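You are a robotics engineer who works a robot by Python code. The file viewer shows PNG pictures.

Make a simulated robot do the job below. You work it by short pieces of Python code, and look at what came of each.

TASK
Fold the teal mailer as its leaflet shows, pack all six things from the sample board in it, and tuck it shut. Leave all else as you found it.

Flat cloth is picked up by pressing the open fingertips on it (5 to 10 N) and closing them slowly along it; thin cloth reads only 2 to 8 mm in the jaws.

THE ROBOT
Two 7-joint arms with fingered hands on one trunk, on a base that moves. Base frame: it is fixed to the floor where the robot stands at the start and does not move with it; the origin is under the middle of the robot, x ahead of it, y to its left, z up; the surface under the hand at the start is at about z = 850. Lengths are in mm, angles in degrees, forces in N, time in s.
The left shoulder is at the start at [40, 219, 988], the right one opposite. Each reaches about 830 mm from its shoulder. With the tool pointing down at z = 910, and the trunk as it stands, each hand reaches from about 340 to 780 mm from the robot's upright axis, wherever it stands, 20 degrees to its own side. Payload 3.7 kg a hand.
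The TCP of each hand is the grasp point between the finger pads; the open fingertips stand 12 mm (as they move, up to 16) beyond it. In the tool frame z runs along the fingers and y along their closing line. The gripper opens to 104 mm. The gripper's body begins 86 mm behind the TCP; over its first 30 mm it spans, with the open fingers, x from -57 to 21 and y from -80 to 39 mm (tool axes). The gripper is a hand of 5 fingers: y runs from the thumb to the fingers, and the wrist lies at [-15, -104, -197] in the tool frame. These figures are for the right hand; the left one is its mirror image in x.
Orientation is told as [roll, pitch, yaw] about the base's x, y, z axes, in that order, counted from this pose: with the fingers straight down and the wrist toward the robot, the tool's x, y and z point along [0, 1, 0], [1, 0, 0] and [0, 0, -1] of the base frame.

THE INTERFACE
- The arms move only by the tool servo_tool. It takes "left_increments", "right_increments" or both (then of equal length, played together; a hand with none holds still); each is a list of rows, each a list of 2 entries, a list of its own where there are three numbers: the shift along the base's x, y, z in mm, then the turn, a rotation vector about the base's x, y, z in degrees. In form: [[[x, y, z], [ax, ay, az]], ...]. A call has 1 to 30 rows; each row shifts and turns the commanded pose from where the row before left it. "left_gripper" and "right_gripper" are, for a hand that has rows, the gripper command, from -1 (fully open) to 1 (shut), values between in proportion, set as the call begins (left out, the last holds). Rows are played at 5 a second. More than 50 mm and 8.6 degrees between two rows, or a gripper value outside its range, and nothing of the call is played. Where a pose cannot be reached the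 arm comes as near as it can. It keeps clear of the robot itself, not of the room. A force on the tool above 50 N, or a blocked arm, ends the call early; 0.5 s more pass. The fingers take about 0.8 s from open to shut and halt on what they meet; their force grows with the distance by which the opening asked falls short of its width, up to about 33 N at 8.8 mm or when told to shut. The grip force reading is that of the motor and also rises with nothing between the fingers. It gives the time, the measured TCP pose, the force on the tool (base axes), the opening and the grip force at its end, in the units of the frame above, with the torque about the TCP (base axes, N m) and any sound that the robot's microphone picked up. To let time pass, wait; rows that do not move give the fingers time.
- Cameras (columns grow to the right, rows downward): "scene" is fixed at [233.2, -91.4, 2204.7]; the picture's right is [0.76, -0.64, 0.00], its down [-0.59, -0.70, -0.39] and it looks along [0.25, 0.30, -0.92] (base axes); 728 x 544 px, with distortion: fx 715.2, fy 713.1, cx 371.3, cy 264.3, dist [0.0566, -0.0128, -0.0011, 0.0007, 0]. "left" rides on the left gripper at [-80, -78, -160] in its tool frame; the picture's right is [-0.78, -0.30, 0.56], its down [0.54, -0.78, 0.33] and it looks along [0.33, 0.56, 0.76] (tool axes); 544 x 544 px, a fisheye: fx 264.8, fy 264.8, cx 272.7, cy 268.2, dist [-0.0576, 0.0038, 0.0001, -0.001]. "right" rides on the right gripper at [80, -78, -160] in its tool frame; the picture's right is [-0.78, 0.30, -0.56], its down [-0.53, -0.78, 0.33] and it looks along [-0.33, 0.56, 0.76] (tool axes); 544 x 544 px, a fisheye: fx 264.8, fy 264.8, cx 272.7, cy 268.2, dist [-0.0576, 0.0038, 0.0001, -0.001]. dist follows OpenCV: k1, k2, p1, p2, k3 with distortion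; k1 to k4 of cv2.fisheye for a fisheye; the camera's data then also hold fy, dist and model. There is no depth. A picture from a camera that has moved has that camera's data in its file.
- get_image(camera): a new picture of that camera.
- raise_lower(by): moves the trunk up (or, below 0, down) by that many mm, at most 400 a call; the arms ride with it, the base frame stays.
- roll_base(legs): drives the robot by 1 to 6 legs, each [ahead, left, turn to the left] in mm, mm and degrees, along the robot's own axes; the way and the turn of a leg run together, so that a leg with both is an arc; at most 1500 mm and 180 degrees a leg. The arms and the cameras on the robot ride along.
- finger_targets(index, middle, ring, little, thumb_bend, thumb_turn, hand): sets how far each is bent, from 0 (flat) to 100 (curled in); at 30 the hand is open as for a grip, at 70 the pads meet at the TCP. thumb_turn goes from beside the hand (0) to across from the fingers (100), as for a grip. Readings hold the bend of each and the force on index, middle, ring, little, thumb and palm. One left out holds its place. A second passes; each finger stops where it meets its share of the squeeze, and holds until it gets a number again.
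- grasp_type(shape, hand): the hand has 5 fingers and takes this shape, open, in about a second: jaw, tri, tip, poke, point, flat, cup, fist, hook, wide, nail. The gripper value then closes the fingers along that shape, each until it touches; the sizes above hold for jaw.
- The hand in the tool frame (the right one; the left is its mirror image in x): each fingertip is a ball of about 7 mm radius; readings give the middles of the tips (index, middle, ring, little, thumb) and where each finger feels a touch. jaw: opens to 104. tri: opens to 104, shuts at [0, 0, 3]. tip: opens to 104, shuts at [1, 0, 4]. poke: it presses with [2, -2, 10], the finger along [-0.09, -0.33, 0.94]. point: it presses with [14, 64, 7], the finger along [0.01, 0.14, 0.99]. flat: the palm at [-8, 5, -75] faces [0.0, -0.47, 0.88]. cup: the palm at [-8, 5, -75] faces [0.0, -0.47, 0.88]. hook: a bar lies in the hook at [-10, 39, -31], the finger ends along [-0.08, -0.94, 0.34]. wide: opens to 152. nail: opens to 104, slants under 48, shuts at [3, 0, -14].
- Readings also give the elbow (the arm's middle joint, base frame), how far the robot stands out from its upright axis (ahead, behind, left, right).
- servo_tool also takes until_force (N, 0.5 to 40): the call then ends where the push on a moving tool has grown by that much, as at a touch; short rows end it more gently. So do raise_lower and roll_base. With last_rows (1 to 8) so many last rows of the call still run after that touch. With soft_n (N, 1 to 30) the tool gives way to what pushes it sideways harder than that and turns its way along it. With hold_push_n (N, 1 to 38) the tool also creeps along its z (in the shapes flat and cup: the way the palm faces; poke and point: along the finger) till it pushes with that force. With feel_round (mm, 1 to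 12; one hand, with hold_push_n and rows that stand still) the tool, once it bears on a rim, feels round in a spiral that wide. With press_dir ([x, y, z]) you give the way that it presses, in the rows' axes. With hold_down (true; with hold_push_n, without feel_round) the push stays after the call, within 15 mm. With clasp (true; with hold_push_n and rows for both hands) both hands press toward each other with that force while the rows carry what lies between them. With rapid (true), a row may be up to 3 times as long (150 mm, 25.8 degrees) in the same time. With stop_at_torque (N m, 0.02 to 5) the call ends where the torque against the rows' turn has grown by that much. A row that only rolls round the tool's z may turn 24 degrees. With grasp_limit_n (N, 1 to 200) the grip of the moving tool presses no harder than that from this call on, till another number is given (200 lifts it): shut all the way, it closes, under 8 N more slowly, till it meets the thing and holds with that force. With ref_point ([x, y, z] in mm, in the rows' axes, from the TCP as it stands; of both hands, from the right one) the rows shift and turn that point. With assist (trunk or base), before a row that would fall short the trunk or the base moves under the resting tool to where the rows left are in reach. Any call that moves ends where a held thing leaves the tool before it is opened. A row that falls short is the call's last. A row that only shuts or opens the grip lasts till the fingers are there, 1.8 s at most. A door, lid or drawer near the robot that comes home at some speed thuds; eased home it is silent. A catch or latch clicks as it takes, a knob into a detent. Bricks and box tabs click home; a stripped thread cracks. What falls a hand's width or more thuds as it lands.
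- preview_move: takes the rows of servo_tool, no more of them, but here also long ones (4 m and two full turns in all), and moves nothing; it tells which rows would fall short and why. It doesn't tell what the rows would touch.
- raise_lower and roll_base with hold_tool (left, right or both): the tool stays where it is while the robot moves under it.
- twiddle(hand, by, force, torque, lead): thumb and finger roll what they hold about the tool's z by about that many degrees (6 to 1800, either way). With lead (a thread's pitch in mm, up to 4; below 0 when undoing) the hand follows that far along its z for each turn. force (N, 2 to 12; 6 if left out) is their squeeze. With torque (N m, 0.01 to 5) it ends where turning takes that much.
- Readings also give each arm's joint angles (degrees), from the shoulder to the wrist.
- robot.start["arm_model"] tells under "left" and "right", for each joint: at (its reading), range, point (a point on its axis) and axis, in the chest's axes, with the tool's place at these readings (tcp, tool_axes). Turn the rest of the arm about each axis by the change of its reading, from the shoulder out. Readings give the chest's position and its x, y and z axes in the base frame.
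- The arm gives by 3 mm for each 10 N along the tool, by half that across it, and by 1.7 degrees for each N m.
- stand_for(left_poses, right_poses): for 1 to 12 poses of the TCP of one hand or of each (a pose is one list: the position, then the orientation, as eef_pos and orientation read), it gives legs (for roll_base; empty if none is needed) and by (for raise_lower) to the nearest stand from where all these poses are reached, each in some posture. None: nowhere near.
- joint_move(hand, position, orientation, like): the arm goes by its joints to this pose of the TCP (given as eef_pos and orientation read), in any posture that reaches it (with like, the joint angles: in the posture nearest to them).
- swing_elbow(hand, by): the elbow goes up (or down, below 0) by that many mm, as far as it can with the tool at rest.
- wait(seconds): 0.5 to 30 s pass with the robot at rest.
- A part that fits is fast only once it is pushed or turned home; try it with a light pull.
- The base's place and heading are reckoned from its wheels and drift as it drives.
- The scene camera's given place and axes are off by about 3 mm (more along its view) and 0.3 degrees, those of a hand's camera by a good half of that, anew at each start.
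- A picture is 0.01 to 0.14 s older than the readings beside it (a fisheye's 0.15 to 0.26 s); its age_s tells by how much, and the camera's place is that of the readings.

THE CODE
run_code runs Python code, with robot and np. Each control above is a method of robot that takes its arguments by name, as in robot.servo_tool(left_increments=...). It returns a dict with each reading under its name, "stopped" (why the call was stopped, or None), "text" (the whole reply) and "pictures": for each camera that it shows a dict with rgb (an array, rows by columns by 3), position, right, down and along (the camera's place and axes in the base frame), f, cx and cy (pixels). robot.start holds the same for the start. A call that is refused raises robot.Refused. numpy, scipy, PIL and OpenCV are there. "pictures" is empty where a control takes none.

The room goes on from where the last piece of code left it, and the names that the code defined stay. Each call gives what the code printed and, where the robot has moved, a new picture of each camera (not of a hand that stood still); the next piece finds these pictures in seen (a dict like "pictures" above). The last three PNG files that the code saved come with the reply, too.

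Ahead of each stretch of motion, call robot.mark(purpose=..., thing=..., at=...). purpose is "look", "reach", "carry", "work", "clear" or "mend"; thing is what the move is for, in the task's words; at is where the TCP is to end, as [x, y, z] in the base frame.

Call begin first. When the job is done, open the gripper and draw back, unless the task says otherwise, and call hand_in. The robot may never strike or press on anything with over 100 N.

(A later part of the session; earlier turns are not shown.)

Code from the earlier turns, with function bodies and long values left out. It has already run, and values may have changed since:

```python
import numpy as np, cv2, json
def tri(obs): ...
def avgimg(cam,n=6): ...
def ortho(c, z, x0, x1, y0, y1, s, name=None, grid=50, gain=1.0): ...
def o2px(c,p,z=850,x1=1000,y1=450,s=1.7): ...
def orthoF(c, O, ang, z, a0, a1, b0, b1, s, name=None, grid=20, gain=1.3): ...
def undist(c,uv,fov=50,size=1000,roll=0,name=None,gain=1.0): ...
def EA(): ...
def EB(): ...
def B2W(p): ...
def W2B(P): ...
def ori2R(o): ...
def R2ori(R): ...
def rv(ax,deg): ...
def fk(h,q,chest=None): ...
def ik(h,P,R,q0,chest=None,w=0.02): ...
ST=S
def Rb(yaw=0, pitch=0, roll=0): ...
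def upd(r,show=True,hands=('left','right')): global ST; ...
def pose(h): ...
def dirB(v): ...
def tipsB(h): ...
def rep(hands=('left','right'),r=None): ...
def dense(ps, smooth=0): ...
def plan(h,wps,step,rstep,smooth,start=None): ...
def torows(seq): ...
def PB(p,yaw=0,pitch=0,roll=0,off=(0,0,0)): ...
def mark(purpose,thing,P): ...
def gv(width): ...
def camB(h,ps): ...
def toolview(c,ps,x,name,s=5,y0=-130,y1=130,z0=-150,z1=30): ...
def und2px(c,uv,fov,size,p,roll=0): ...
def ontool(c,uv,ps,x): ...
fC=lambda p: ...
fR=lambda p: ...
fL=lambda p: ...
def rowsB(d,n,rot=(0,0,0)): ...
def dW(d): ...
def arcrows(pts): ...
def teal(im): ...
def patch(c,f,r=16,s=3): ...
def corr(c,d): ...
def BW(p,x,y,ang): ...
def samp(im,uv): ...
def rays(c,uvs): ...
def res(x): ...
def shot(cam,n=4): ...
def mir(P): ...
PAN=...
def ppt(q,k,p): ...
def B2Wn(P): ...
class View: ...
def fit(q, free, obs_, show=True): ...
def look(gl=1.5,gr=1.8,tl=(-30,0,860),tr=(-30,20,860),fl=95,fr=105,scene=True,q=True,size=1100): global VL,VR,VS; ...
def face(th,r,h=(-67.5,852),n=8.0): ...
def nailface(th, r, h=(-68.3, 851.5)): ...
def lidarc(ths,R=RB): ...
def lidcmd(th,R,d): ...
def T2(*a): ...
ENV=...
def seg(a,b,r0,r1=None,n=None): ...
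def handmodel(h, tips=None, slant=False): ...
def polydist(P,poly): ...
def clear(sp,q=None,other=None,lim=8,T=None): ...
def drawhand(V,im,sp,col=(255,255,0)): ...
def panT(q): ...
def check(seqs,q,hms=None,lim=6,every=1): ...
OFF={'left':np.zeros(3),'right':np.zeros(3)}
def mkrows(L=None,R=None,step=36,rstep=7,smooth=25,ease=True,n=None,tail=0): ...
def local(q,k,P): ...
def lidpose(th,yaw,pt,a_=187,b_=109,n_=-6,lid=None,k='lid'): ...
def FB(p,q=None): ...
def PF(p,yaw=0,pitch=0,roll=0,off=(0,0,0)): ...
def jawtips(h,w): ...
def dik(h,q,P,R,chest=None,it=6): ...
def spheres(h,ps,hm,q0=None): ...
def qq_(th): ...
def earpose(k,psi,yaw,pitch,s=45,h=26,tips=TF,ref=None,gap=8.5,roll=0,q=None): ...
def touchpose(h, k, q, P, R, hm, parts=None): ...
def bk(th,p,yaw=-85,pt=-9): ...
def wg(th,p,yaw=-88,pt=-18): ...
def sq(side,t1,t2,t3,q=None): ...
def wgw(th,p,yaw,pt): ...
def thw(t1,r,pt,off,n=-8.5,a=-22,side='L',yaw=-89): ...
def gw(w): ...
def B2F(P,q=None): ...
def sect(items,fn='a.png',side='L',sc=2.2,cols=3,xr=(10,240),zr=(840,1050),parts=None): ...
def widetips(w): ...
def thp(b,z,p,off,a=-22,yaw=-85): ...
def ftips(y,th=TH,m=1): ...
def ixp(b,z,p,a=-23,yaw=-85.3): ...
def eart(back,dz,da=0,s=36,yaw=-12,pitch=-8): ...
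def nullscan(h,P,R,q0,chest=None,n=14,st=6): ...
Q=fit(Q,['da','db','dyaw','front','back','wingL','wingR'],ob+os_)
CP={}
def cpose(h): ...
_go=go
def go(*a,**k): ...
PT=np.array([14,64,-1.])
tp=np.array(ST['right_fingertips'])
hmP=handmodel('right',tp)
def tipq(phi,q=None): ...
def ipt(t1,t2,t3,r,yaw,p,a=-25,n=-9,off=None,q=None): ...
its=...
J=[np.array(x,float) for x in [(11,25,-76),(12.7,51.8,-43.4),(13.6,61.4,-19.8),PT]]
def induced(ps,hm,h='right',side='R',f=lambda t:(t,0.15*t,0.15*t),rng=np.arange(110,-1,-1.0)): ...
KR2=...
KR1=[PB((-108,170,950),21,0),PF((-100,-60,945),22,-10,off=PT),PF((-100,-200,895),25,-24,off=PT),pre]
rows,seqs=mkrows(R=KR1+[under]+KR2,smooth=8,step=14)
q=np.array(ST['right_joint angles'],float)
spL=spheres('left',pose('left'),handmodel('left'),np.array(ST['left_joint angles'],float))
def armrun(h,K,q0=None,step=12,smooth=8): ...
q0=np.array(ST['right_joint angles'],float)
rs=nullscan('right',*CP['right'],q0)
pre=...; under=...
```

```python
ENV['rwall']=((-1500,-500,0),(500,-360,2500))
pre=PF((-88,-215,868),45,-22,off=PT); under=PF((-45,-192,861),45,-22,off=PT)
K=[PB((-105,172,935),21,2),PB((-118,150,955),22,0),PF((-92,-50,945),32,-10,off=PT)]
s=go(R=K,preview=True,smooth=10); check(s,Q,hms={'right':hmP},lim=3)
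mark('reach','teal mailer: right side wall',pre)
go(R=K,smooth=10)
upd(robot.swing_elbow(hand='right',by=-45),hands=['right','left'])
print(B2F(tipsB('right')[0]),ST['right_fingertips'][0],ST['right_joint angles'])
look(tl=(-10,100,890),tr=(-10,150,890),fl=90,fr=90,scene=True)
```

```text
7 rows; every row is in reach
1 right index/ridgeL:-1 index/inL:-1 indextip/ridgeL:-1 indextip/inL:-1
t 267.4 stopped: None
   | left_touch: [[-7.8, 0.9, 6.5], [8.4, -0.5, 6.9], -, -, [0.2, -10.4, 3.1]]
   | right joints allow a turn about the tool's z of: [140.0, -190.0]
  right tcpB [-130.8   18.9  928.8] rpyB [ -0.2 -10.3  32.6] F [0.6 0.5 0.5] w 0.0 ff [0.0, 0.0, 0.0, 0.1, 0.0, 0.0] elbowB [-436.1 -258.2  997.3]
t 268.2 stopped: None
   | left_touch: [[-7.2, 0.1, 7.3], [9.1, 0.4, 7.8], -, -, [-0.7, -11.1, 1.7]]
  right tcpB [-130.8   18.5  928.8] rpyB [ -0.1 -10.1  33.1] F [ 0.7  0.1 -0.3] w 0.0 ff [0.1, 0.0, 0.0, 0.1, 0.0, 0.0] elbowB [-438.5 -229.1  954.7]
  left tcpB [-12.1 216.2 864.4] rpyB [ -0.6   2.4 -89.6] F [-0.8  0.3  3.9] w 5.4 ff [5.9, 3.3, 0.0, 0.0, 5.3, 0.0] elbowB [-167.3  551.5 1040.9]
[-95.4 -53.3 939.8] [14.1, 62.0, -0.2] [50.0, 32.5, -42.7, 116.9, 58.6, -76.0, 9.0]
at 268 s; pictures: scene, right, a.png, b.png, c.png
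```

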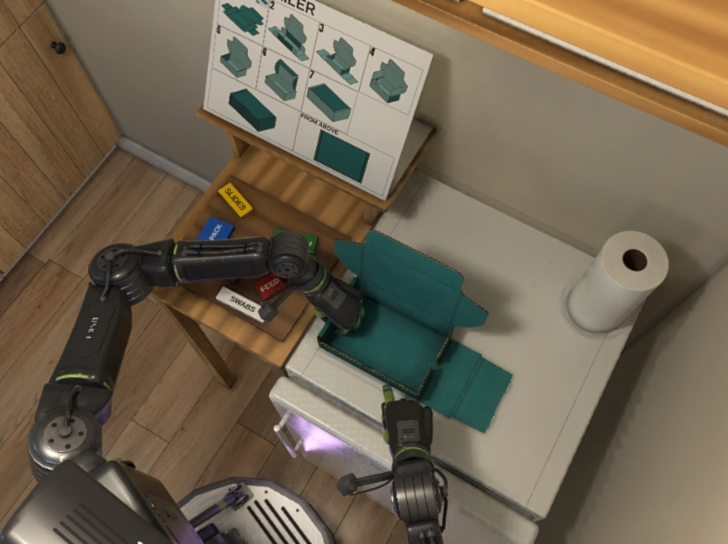

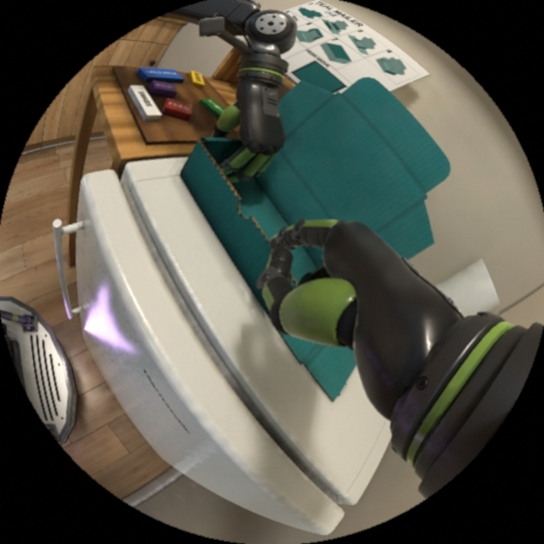

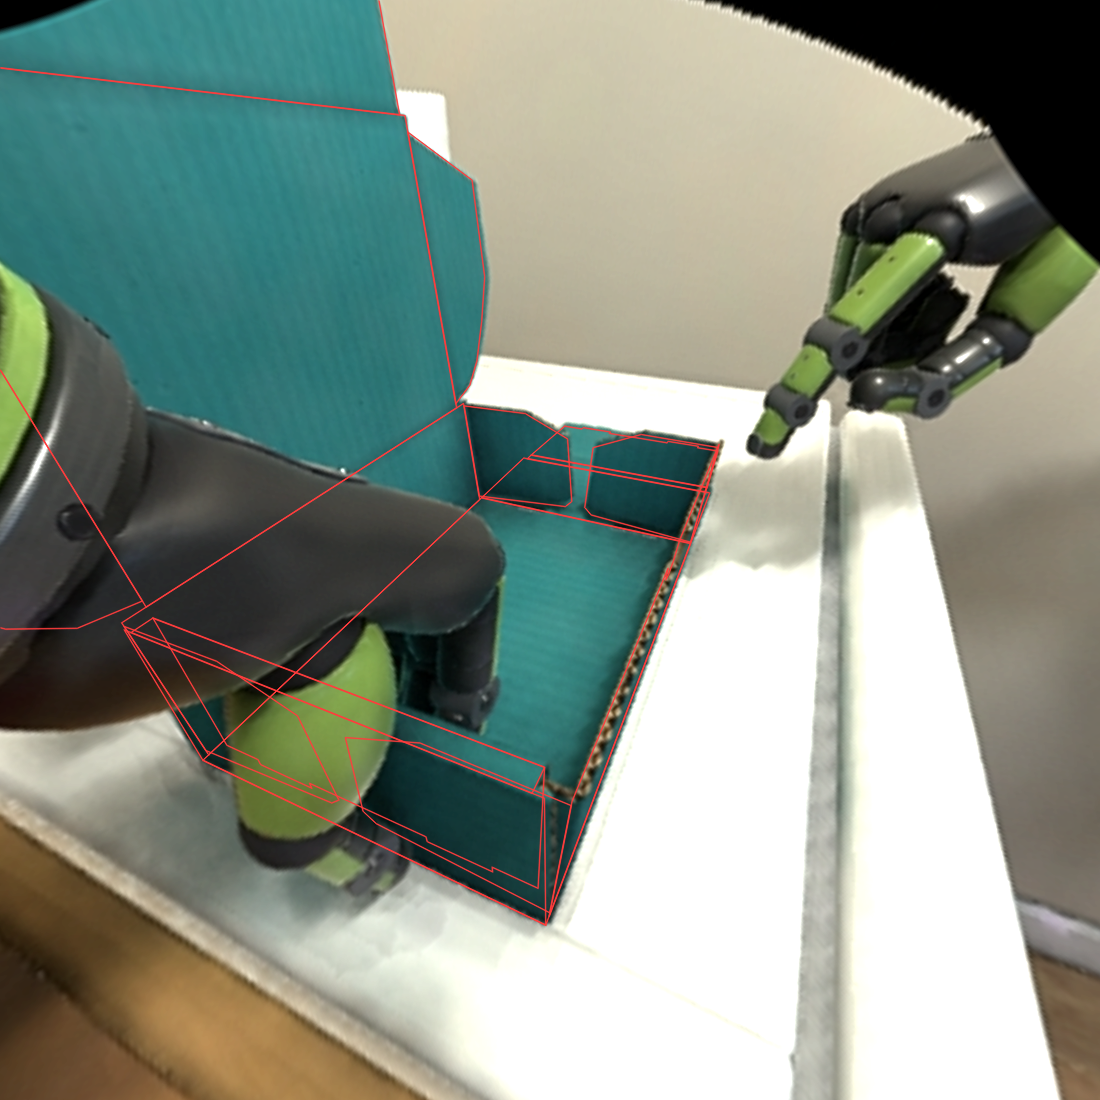

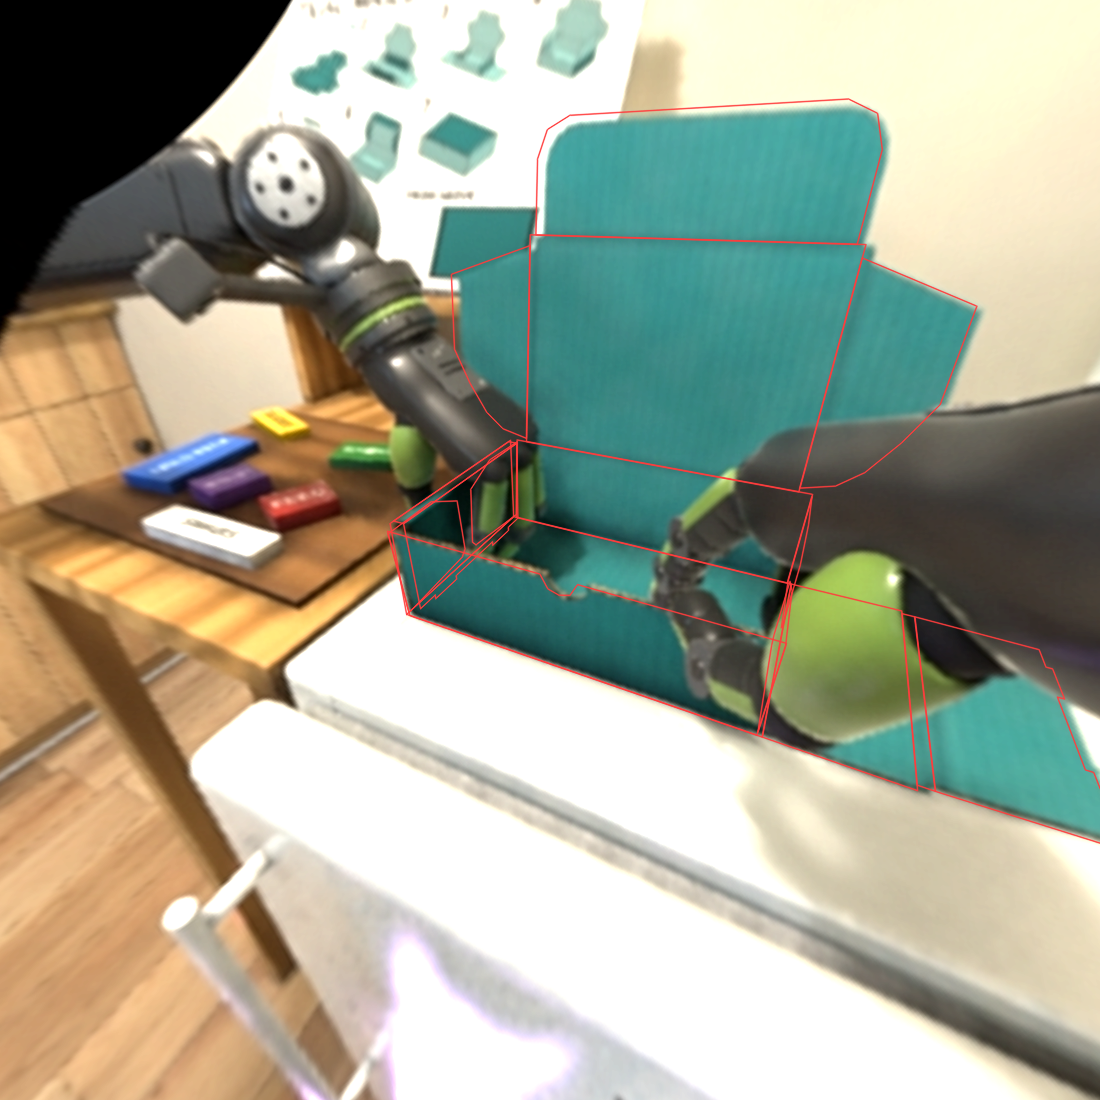

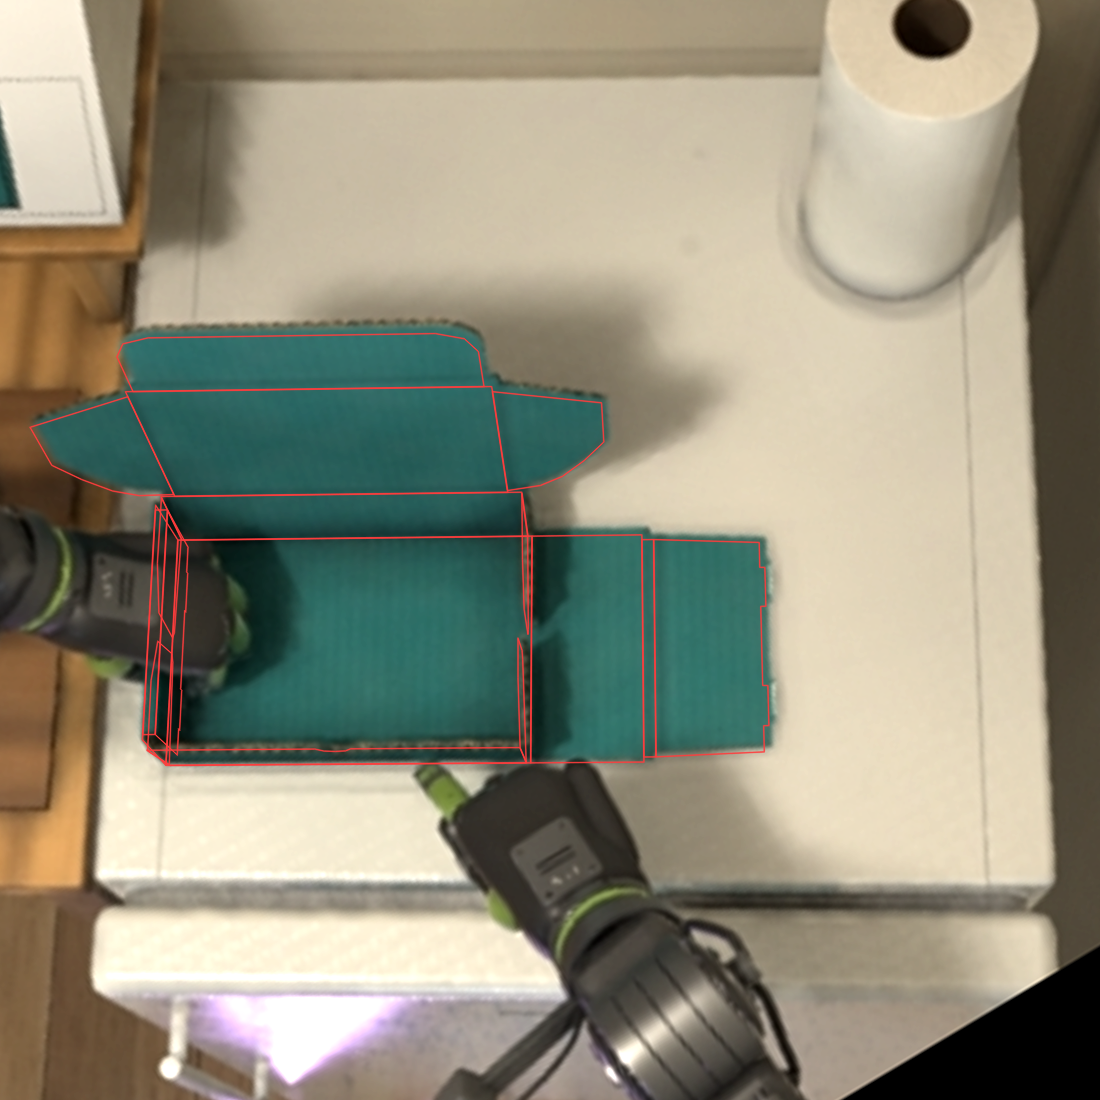

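```python
Q['db']=117.3; PT=np.array([14,62.5,-0.5])
pre=PF((-90,-212,868),45,-22,off=PT); under=PF((-45,-190,861.5),45,-22,off=PT)
KR=[PF((-100,-170,905),42,-20,off=PT),pre]
KR2=[PF((-38,-203,885),45,-32,off=PT),PF((-33,-200,906),45,-38,off=PT),PF((-29,-178,938),50,-40,off=PT),PF((-26,-150,958),58,-38,off=PT),PF((-24,-128,968),62,-34,off=PT)]
o=armrun('right',KR+[under]+KR2); print('elbow',o[:,1].min(),o[:,2].min(),'wrist',o[:,4].min(),o[:,5].min(),o[:,-1].max(),o[-1,6:13].round())
PL0=pose('left'); piv=B2W(FB((0,109,850))); axis=np.array(dW(rv([0,0,1],Q['dyaw'])@np.array([1.,0,0])))
def tipL(phi): Rr=rv(axis,-phi+1e-9); return (piv+Rr@(PL0[0]+[0,0,0.5]-piv),Rr@PL0[1])
rows,seqs=mkrows(R=KR,smooth=15); n=len(rows['right_increments']); print(n)
sl=[PL0,PL0,PL0]+[tipL(10*u) for u in np.linspace(0,1,n-1)[1:]]
check({'right':seqs['right'],'left':sl},lambda u:tipq(10*max(0,(u*n-2)/(n-2))),hms={'right':hmP},lim=3)
rl=torows(sl); print(len(rl))
print(robot.preview_move(left_increments=rl,right_increments=rows['right_increments'])['text'].split('\n')[0])
```

```text
elbow -262.0005828049645 921.2411042550642 wrist -283.3428748513338 960.6048597578798 4.2750823912715883e-13 [ 56.  23. -31.  61. 105. -76. -67.]
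7
1 left index/inL:2 indextip/floor:2 indextip/efL:-1 indextip/sideL:1 indextip/inL:-6 middletip/fridge:2 middletip/floor:-1 middletip/efL:0 middletip/sideL:3 middletip/inL:-4 ringtip/ebL:3 ringtip/inL:-2 little/inL:2 littletip/ebL:1 littletip/inL:-4 thumbtip/sideL:1
2 left index/inL:2 indextip/floor:2 indextip/efL:-1 indextip/sideL:1 indextip/inL:-6 middletip/fridge:2 middletip/floor:-1 middletip/efL:0 middletip/sideL:3 middletip/inL:-4 ringtip/ebL:3 ringtip/inL:-2 little/inL:2 littletip/ebL:1 littletip/inL:-4 thumbtip/sideL:1
3 left index/inL:1 indextip/floor:3 indextip/efL:-1 indextip/sideL:1 indextip/inL:-6 middletip/floor:0 middletip/efL:0 middletip/sideL:3 middletip/inL:-4 ringtip/ebL:3 ringtip/inL:-2 little/inL:2 littletip/ebL:1 littletip/inL:-4 thumbtip/sideL:1
4 left index/inL:1 indextip/floor:3 indextip/efL:-1 indextip/sideL:1 indextip/inL:-6 middletip/floor:0 middletip/efL:0 middletip/sideL:3 middletip/inL:-4 ringtip/ebL:3 ringtip/inL:-2 little/inL:2 littletip/ebL:1 littletip/inL:-4 thumbtip/sideL:2
5 left index/inL:1 indextip/floor:3 indextip/efL:-1 indextip/sideL:1 indextip/inL:-6 middletip/floor:0 middletip/efL:0 middletip/sideL:2 middletip/inL:-5 ringtip/ebL:2 ringtip/inL:-2 little/inL:2 littletip/ebL:0 littletip/sideL:3 littletip/inL:-4 thumbtip/sideL:2
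6 left index/inL:1 indextip/floor:3 indextip/efL:-1 indextip/sideL:1 indextip/inL:-6 middle/inL:3 middletip/floor:0 middletip/efL:0 middletip/sideL:2 middletip/inL:-5 ringtip/ebL:2 ringtip/inL:-2 little/inL:2 littletip/ebL:0 littletip/sideL:3 littletip/inL:-4 thumbtip/sideL:2
7 left index/inL:1 indextip/floor:3 indextip/efL:-1 indextip/sideL:1 indextip/inL:-6 middle/inL:3 middletip/floor:0 middletip/efL:0 middletip/sideL:2 middletip/inL:-5 ringtip/ebL:2 ringtip/inL:-2 little/inL:2 littletip/ebL:0 littletip/sideL:3 littletip/inL:-4 thumbtip/sideL:2
7
every row is in reach
at 268 s; pictures: scene
```

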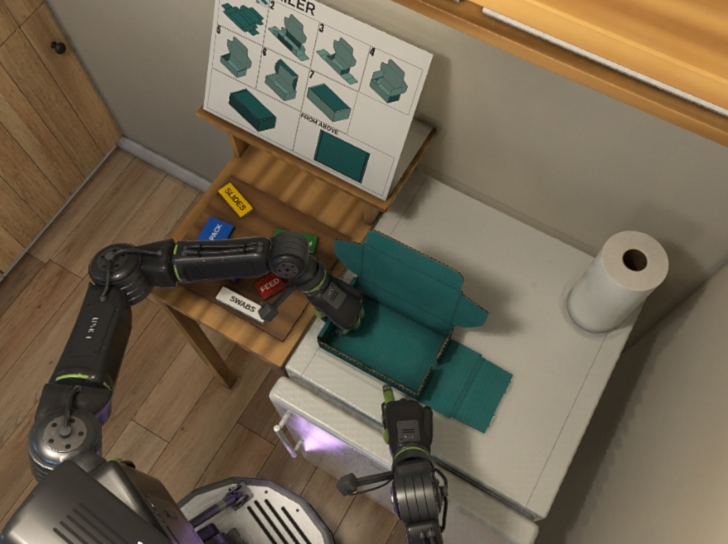

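```python
mark('reach','teal mailer: right side wall',pre)
upd(robot.servo_tool(left_increments=rl,right_increments=rows['right_increments'],left_gripper=1,grasp_limit_n=200))
print(B2F(tipsB('right')))
Qt=tipq(10)
VL=View(shot('left'),(-10,0,890),90,1100); VR=View(shot('right'),(-30,0,890),100,1100); VS=View(shot('scene'),(60,40,880),26,1100)
VL.img('a.png',Qt,gain=1.5); VR.img('b.png',Qt,gain=1.5); VS.img('c.png',Qt,gain=1.4)
```

```text
t 270.8 stopped: None
   | left_touch: [[-5.9, 1.1, 3.2], [11.1, -0.8, 3.0], [26.9, -2.3, -2.3], [42.0, -1.9, -12.6], [-1.4, -8.7, 1.7]]
   | left joints allow a turn about the tool's z of: [140.0, -190.0]
   | right joints allow a turn about the tool's z of: [200.0, -130.0]
  left tcpB [-11.1 218.7 866.2] rpyB [ -0.4  -7.5 -89.6] F [-0.9 -1.1  0.8] w 0.2 ff [21.7, 9.0, 0.8, 1.2, 32.7, 0.0] elbowB [-187.2  573.7 1028.6]
  right tcpB [-108.9 -142.3  841.7] rpyB [  0.2 -22.   45.4] F [ 0.5 -0.3 -0.7] w 0.0 ff [0.1, 0.1, 0.0, 0.1, 0.0, 0.1] elbowB [-512.  -251.4  937.2]
[[ -88.5 -207.8  865.2]
 [-131.9 -285.   892.9]
 [-124.5 -299.3  895.1]
 [-116.7 -308.3  899.9]
 [-118.3 -232.5  877.8]]
at 271 s; pictures: scene, right, left, a.png, b.png, c.png
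```

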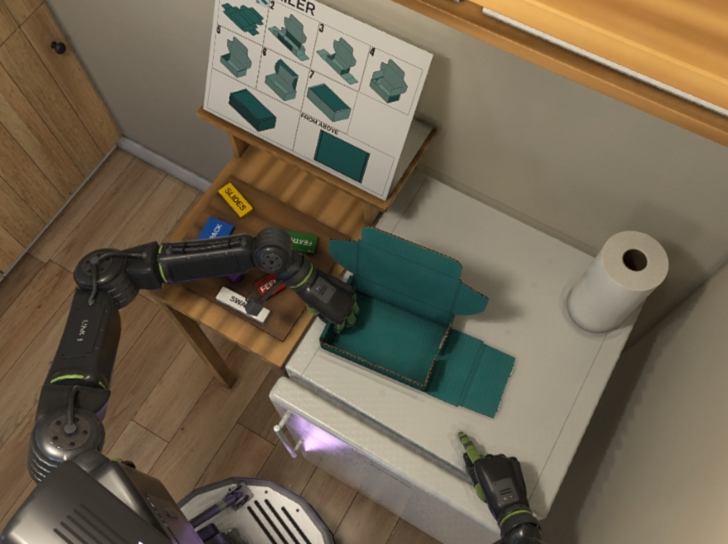

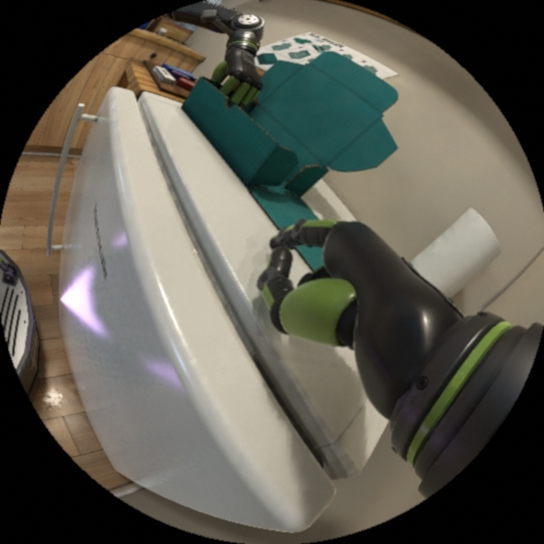

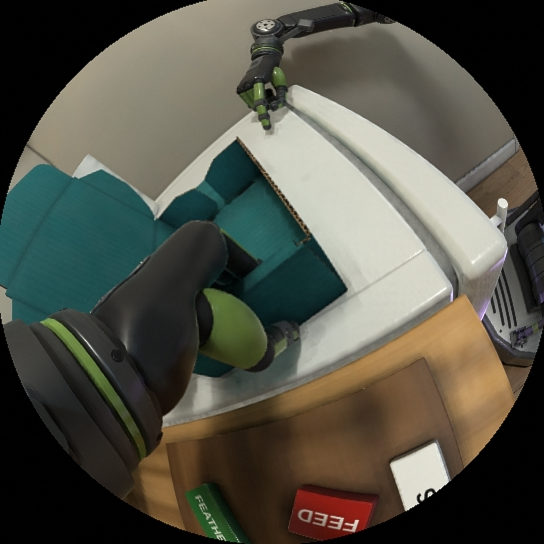

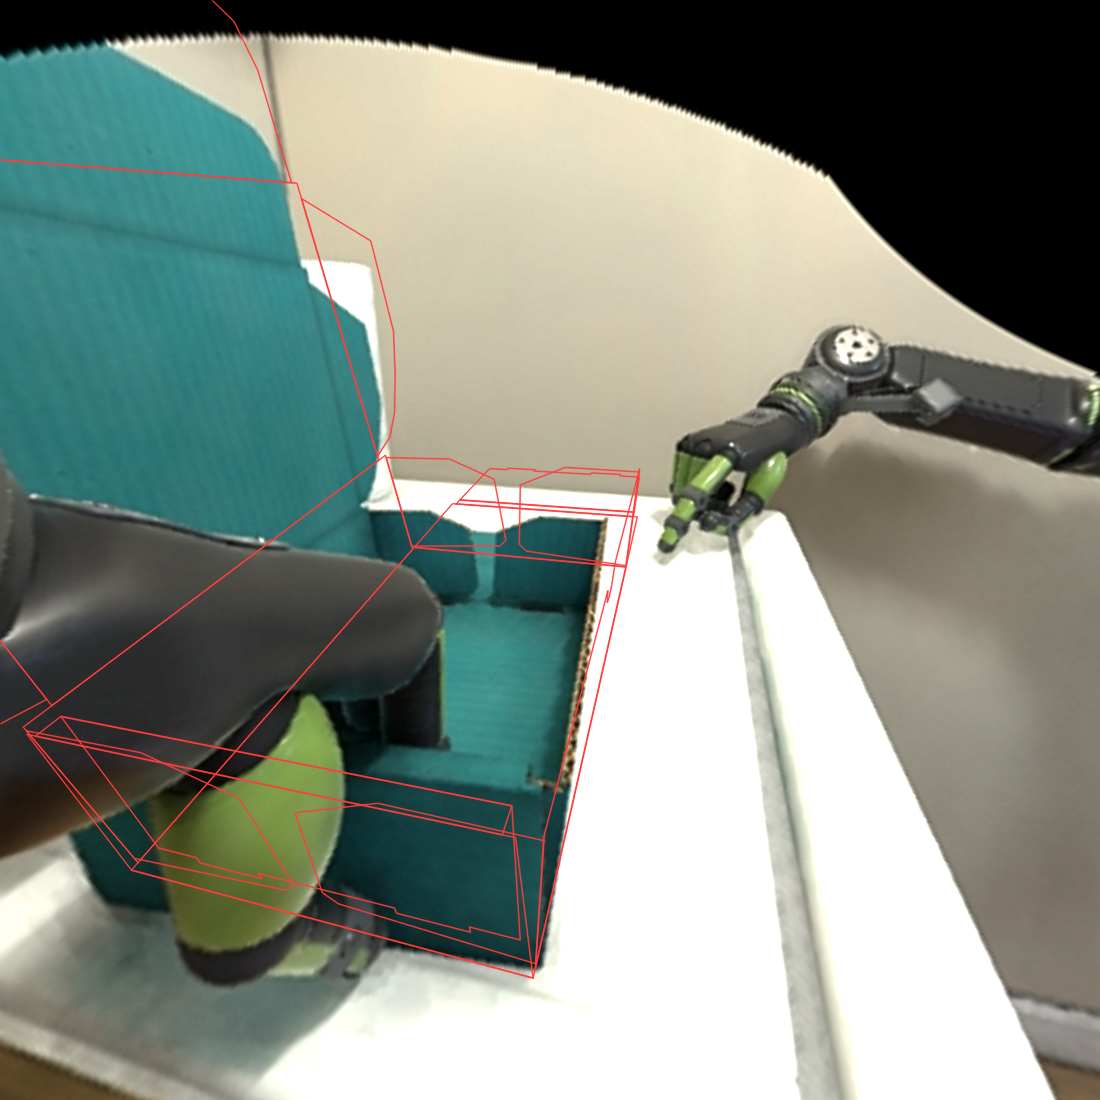

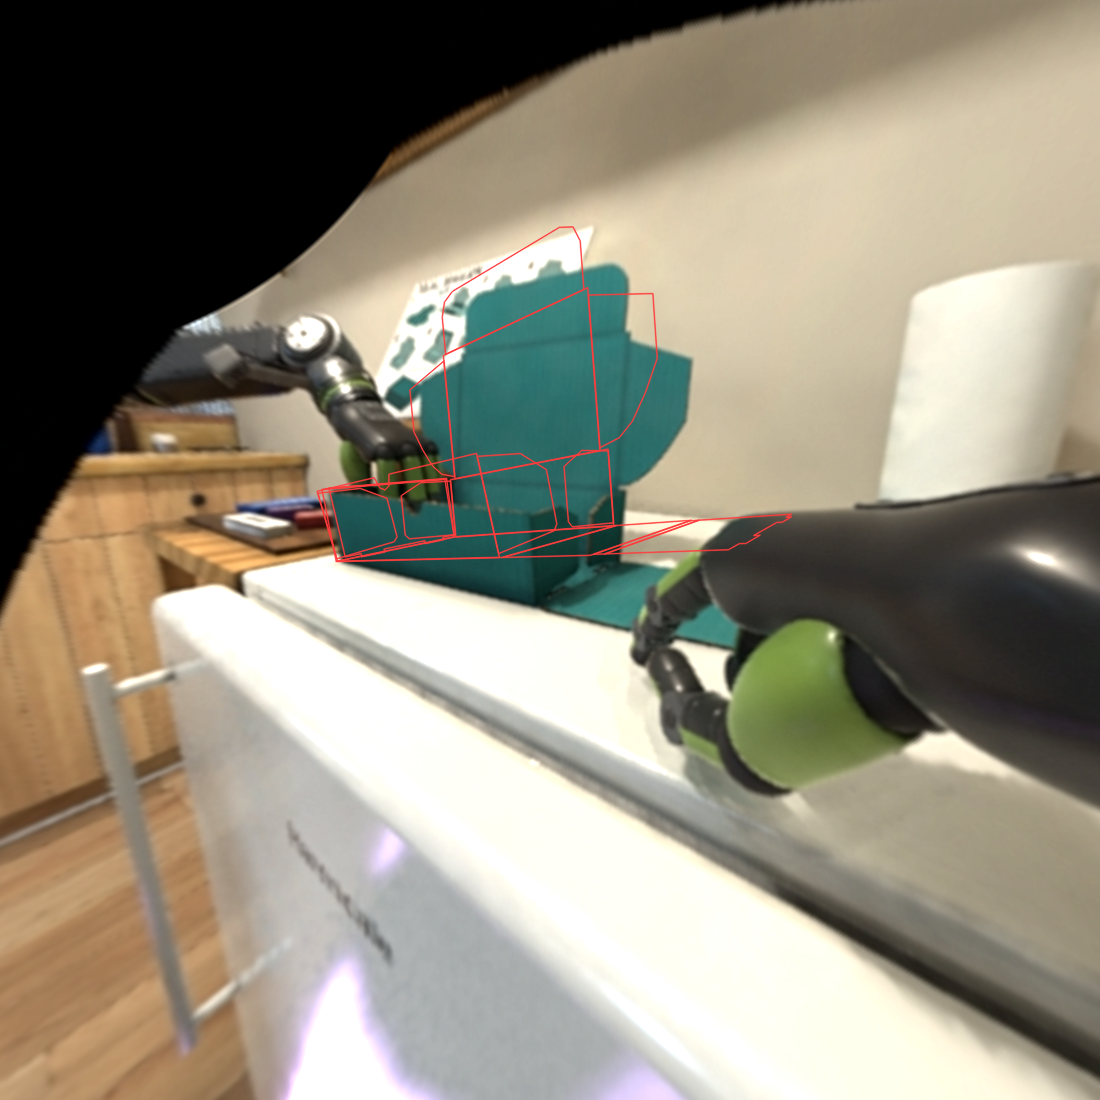

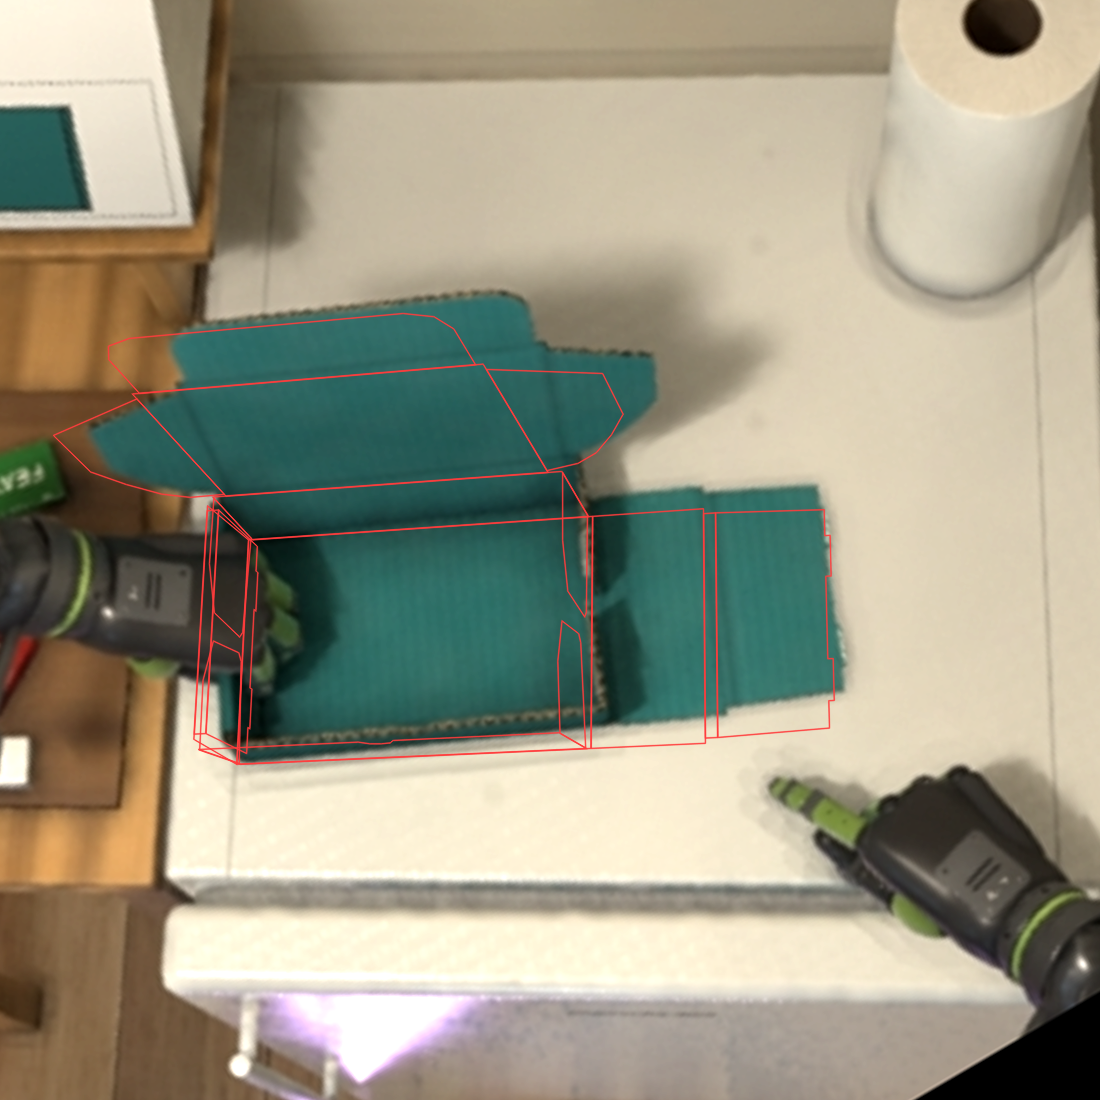

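```python
print(ST['left_fingertips'],tipsB('left'))
PL0=pose('left'); piv=PL0[0]+PL0[1]@np.array([0,-4,2.]); axis=np.array(dW(rv([0,0,1],3)@np.array([1.,0,0])))
def tipL(phi,dz=-1): Rr=rv(axis,-phi+1e-9); return (piv+Rr@(PL0[0]-piv)+[0,0,dz],Rr@PL0[1])
K=[tipL(11,-0.5),tipL(23)]
s=go(L=K,preview=True,rstep=5); check(s,None,lim=3)
mark('work','teal mailer: tip it to free the right side wall',K[-1])
go(L=K,rstep=5)
VL=View(shot('left'),(-10,0,890),90,1100); VR=View(shot('right'),(-30,0,890),100,1100); VS=View(shot('scene'),(60,40,880),26,1100)
Qt=tipq(10,{**Q,'dyaw':5.5,'da':16})
VL.img('a.png',Qt,gain=1.5); VR.img('b.png',Qt,gain=1.5); VS.img('c.png',Qt,gain=1.4)
```

```text
[[-6.3, 3.8, 3.6], [11.1, 2.9, 3.9], [27.1, 4.8, -0.9], [42.7, 3.5, -12.4], [-1.5, -12.7, 2.4]] [[-17.4 214.4 863.2]
 [  0.  215.4 862.6]
 [ 16.1 214.2 867.5]
 [ 31.7 217.1 878.7]
 [-12.7 231.  862.2]]
6 rows; every row is in reach
3 left thumbtip/fridge:3
4 left thumbtip/fridge:2
5 left thumbtip/fridge:1
6 left thumbtip/fridge:1
t 272.3 stopped: None
   | left_touch: [[-6.1, 0.7, 3.9], [11.8, -0.9, 2.9], [26.5, -3.2, -0.6], [40.8, -3.0, -13.1], [-0.4, -9.9, 2.2]]
   | left joints allow a turn about the tool's z of: [130.0, -30.0]
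  left tcpB [-11.9 221.8 869.2] rpyB [  1.  -30.7 -89.7] F [0.3 0.6 1.8] w 0.2 ff [22.7, 10.0, 1.0, 1.2, 36.7, 0.1] elbowB [-225.   603.4  992.5]
at 272 s; pictures: scene, left, a.png, b.png, c.png
```

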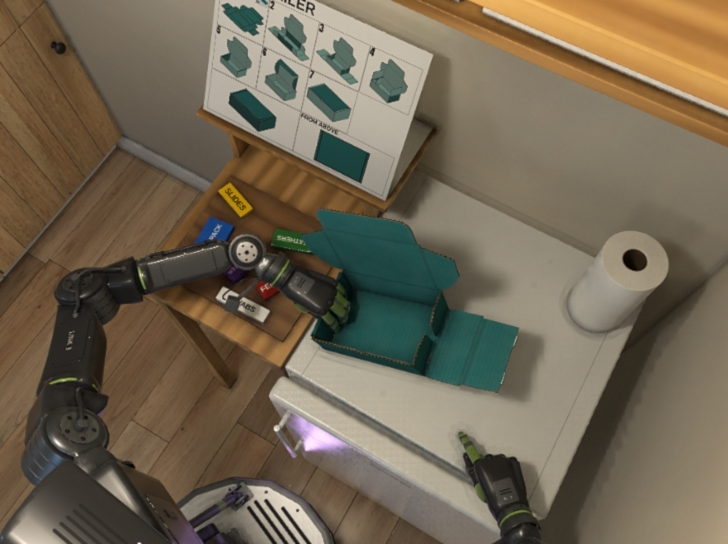

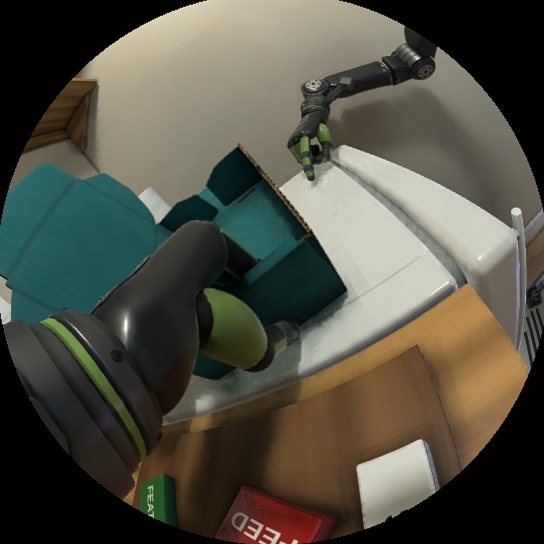

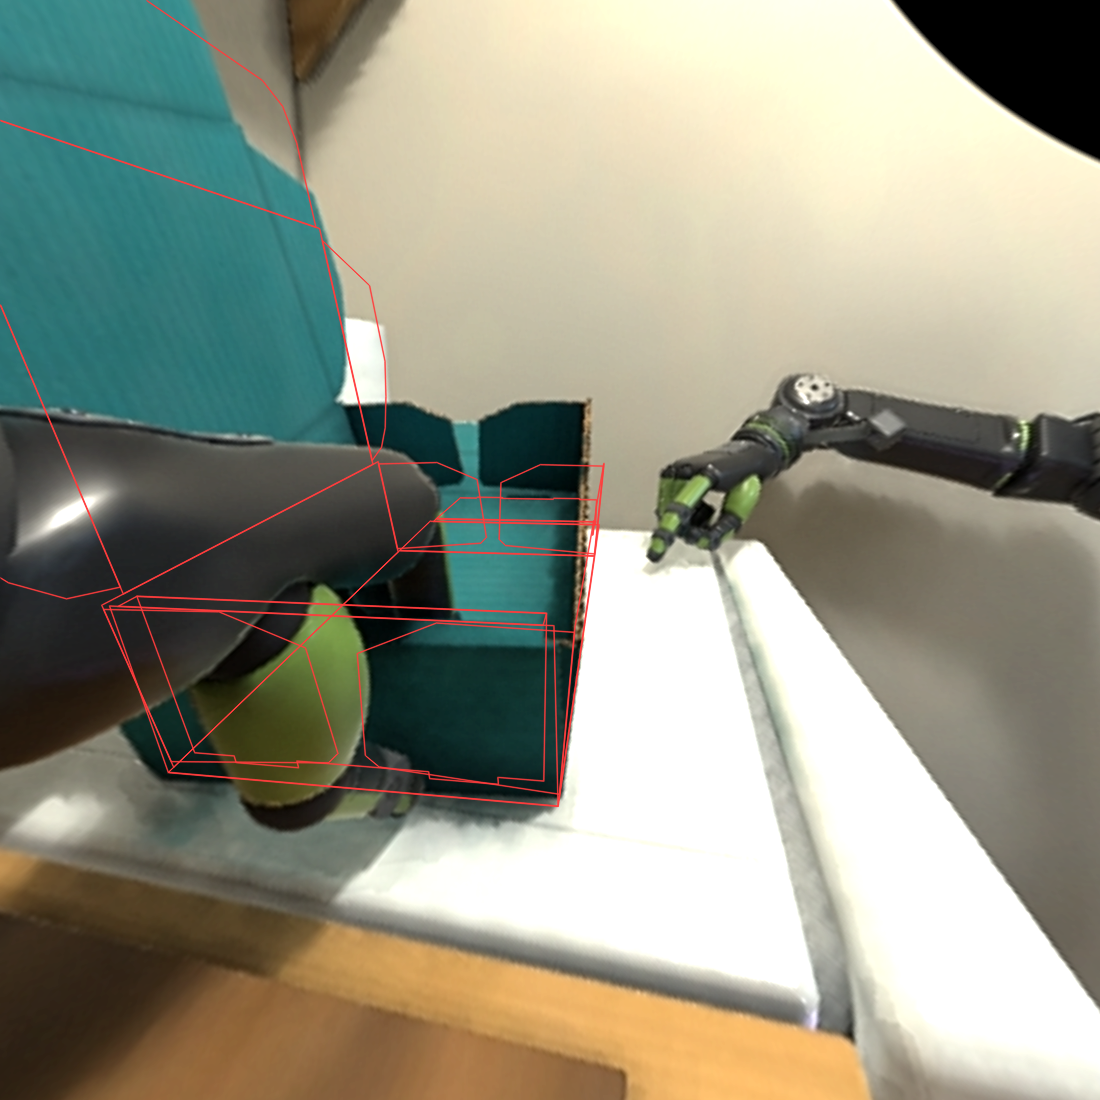

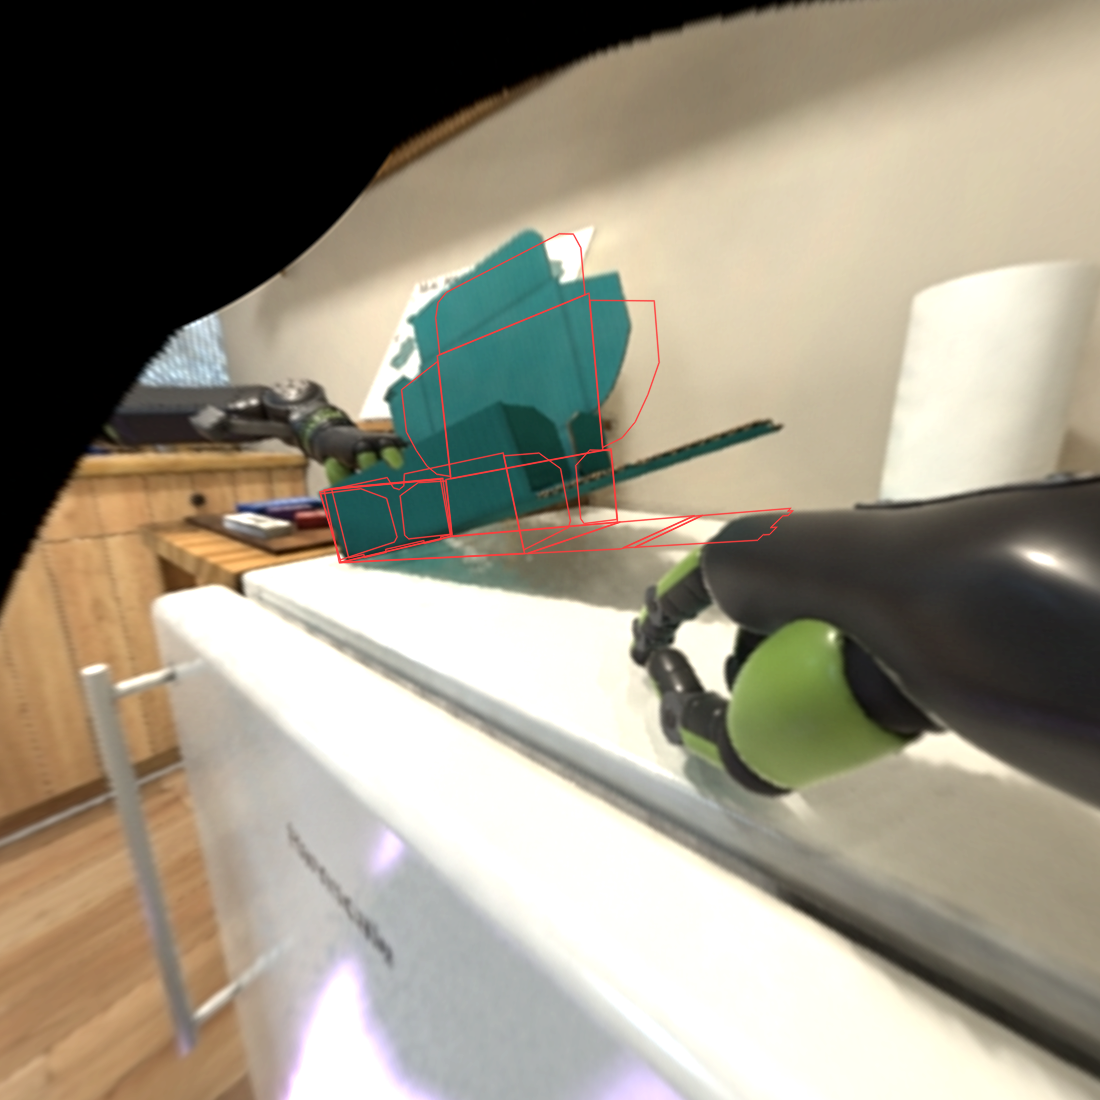

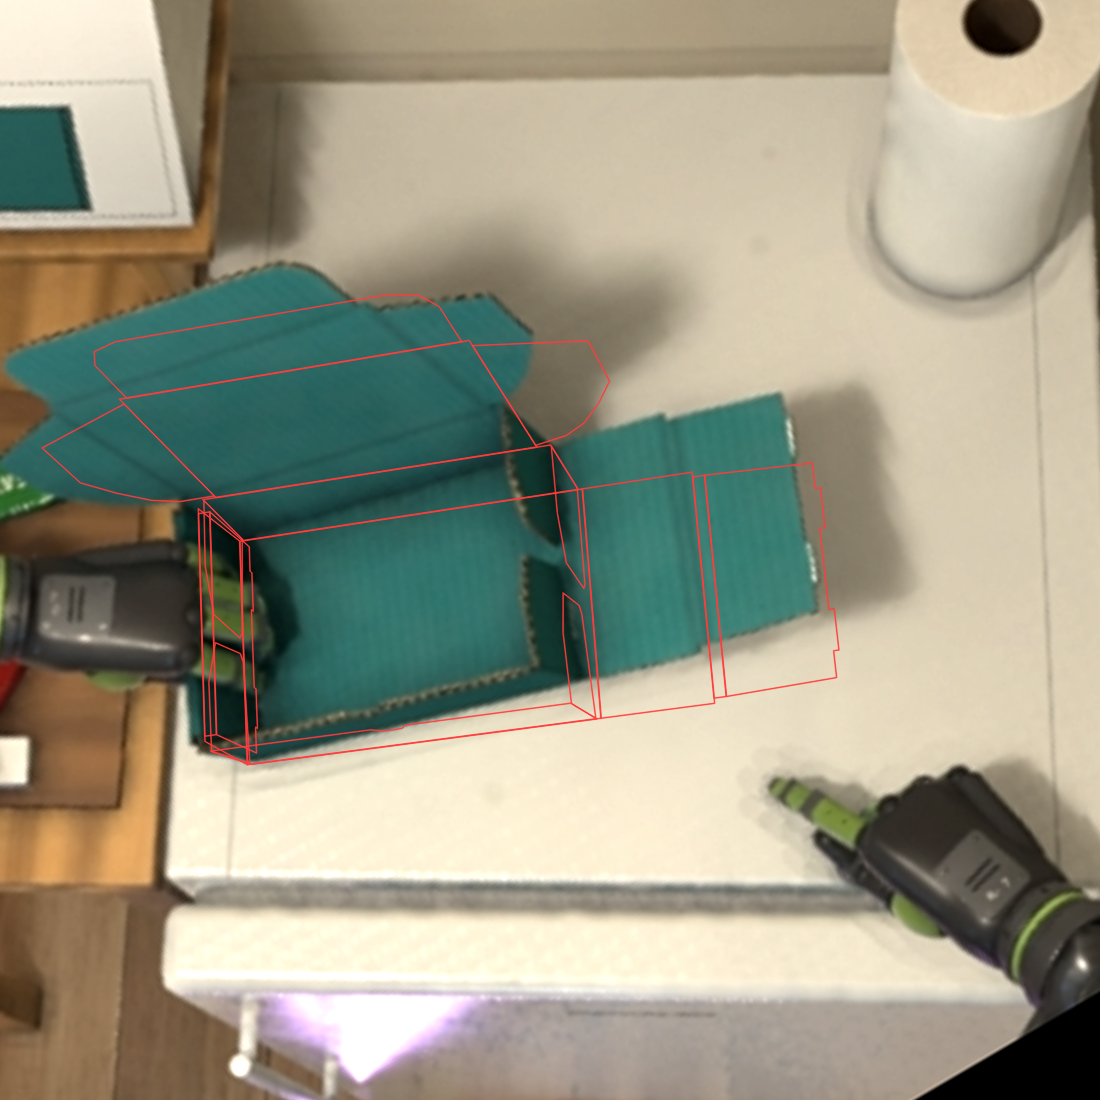

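```python
ob=[(VR,(339,561),'floor',(-70.5,108,-1.5)),(VR,(500,403),'front',(-133.3,-104)),(VR,(535,497),'floor',(-69,-106.5)),(VR,(767,421),'inR',(-63.5,-241.5)),(VR,(619,272),'wingR',(243.5,-152.5)),
(VL,(590,400),'front',(-133.3,-104)),(VL,(577,643),'front',(-133.3,104)),(VL,(559,797),'floor',(-70.5,108,-1.5)),(VL,(165,780),'floor',(69,108,-1.5)),(VL,(341,402),'back',(133.5,-104)),(VL,(313,196),'wingR',(243.5,-152.5)),
(VS,(779+6*0-6,394+3),'inR',(63.5,-241.5)),(VS,(817-6,610+3),'inR',(-63.5,-241.5)),(VS,(535-6,665+3),'front',(-133.3,-104)),(VS,(489-6,295+3),'wingR',(243.5,-152.5))]
Qt=fit(tipq(20,{**Q,'dyaw':6,'da':16}),['da','db','dyaw','roll','dz','pitch','sideR','back'],ob)
VL.img('a.png',Qt,gain=1.5); VR.img('b.png',Qt,gain=1.5)
print([ppt(Qt,'floor',p).round(1) for p in [(-69,108,-1.5),(69,108,-1.5),(-69,-106,-1.5),(69,-106,-1.5)]], [local(Qt,'floor',t).round(1) for t in tipsB('left')])
```

```text
{'da': np.float64(22.6), 'db': np.float64(121.8), 'dyaw': np.float64(9.3), 'roll': np.float64(-20.2), 'dz': np.float64(37.5), 'pitch': np.float64(-0.4), 'sideR': np.float64(-1.9), 'back': np.float64(84.2)} res [-0.2  3.   0.  -2.7  1.4 -1.2 -2.9 -2.5 -0.9 -4.5  0.5  4.1 -0.8 -0.9  1.5 -0.3 -1.2  0.4  0.7  2.  -0.7  1.4  2.5  0.6  2.6  1.7  2.7  1.9  2.7  0.9]
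[array([-61.5, 210.2, 849.7]), array([ 74.7, 232.5, 850.8]), array([-29.7,  12. , 923.6]), array([106.5,  34.2, 924.7])] [array([-24.8,  99.8,  15.1]), array([-6.7, 99.5, 13.1]), array([ 8.8, 97.7, 18.6]), array([25.1, 98.6, 28.3]), array([-18. , 116.8,  13. ])]
at 272 s; pictures: a.png, b.png
```

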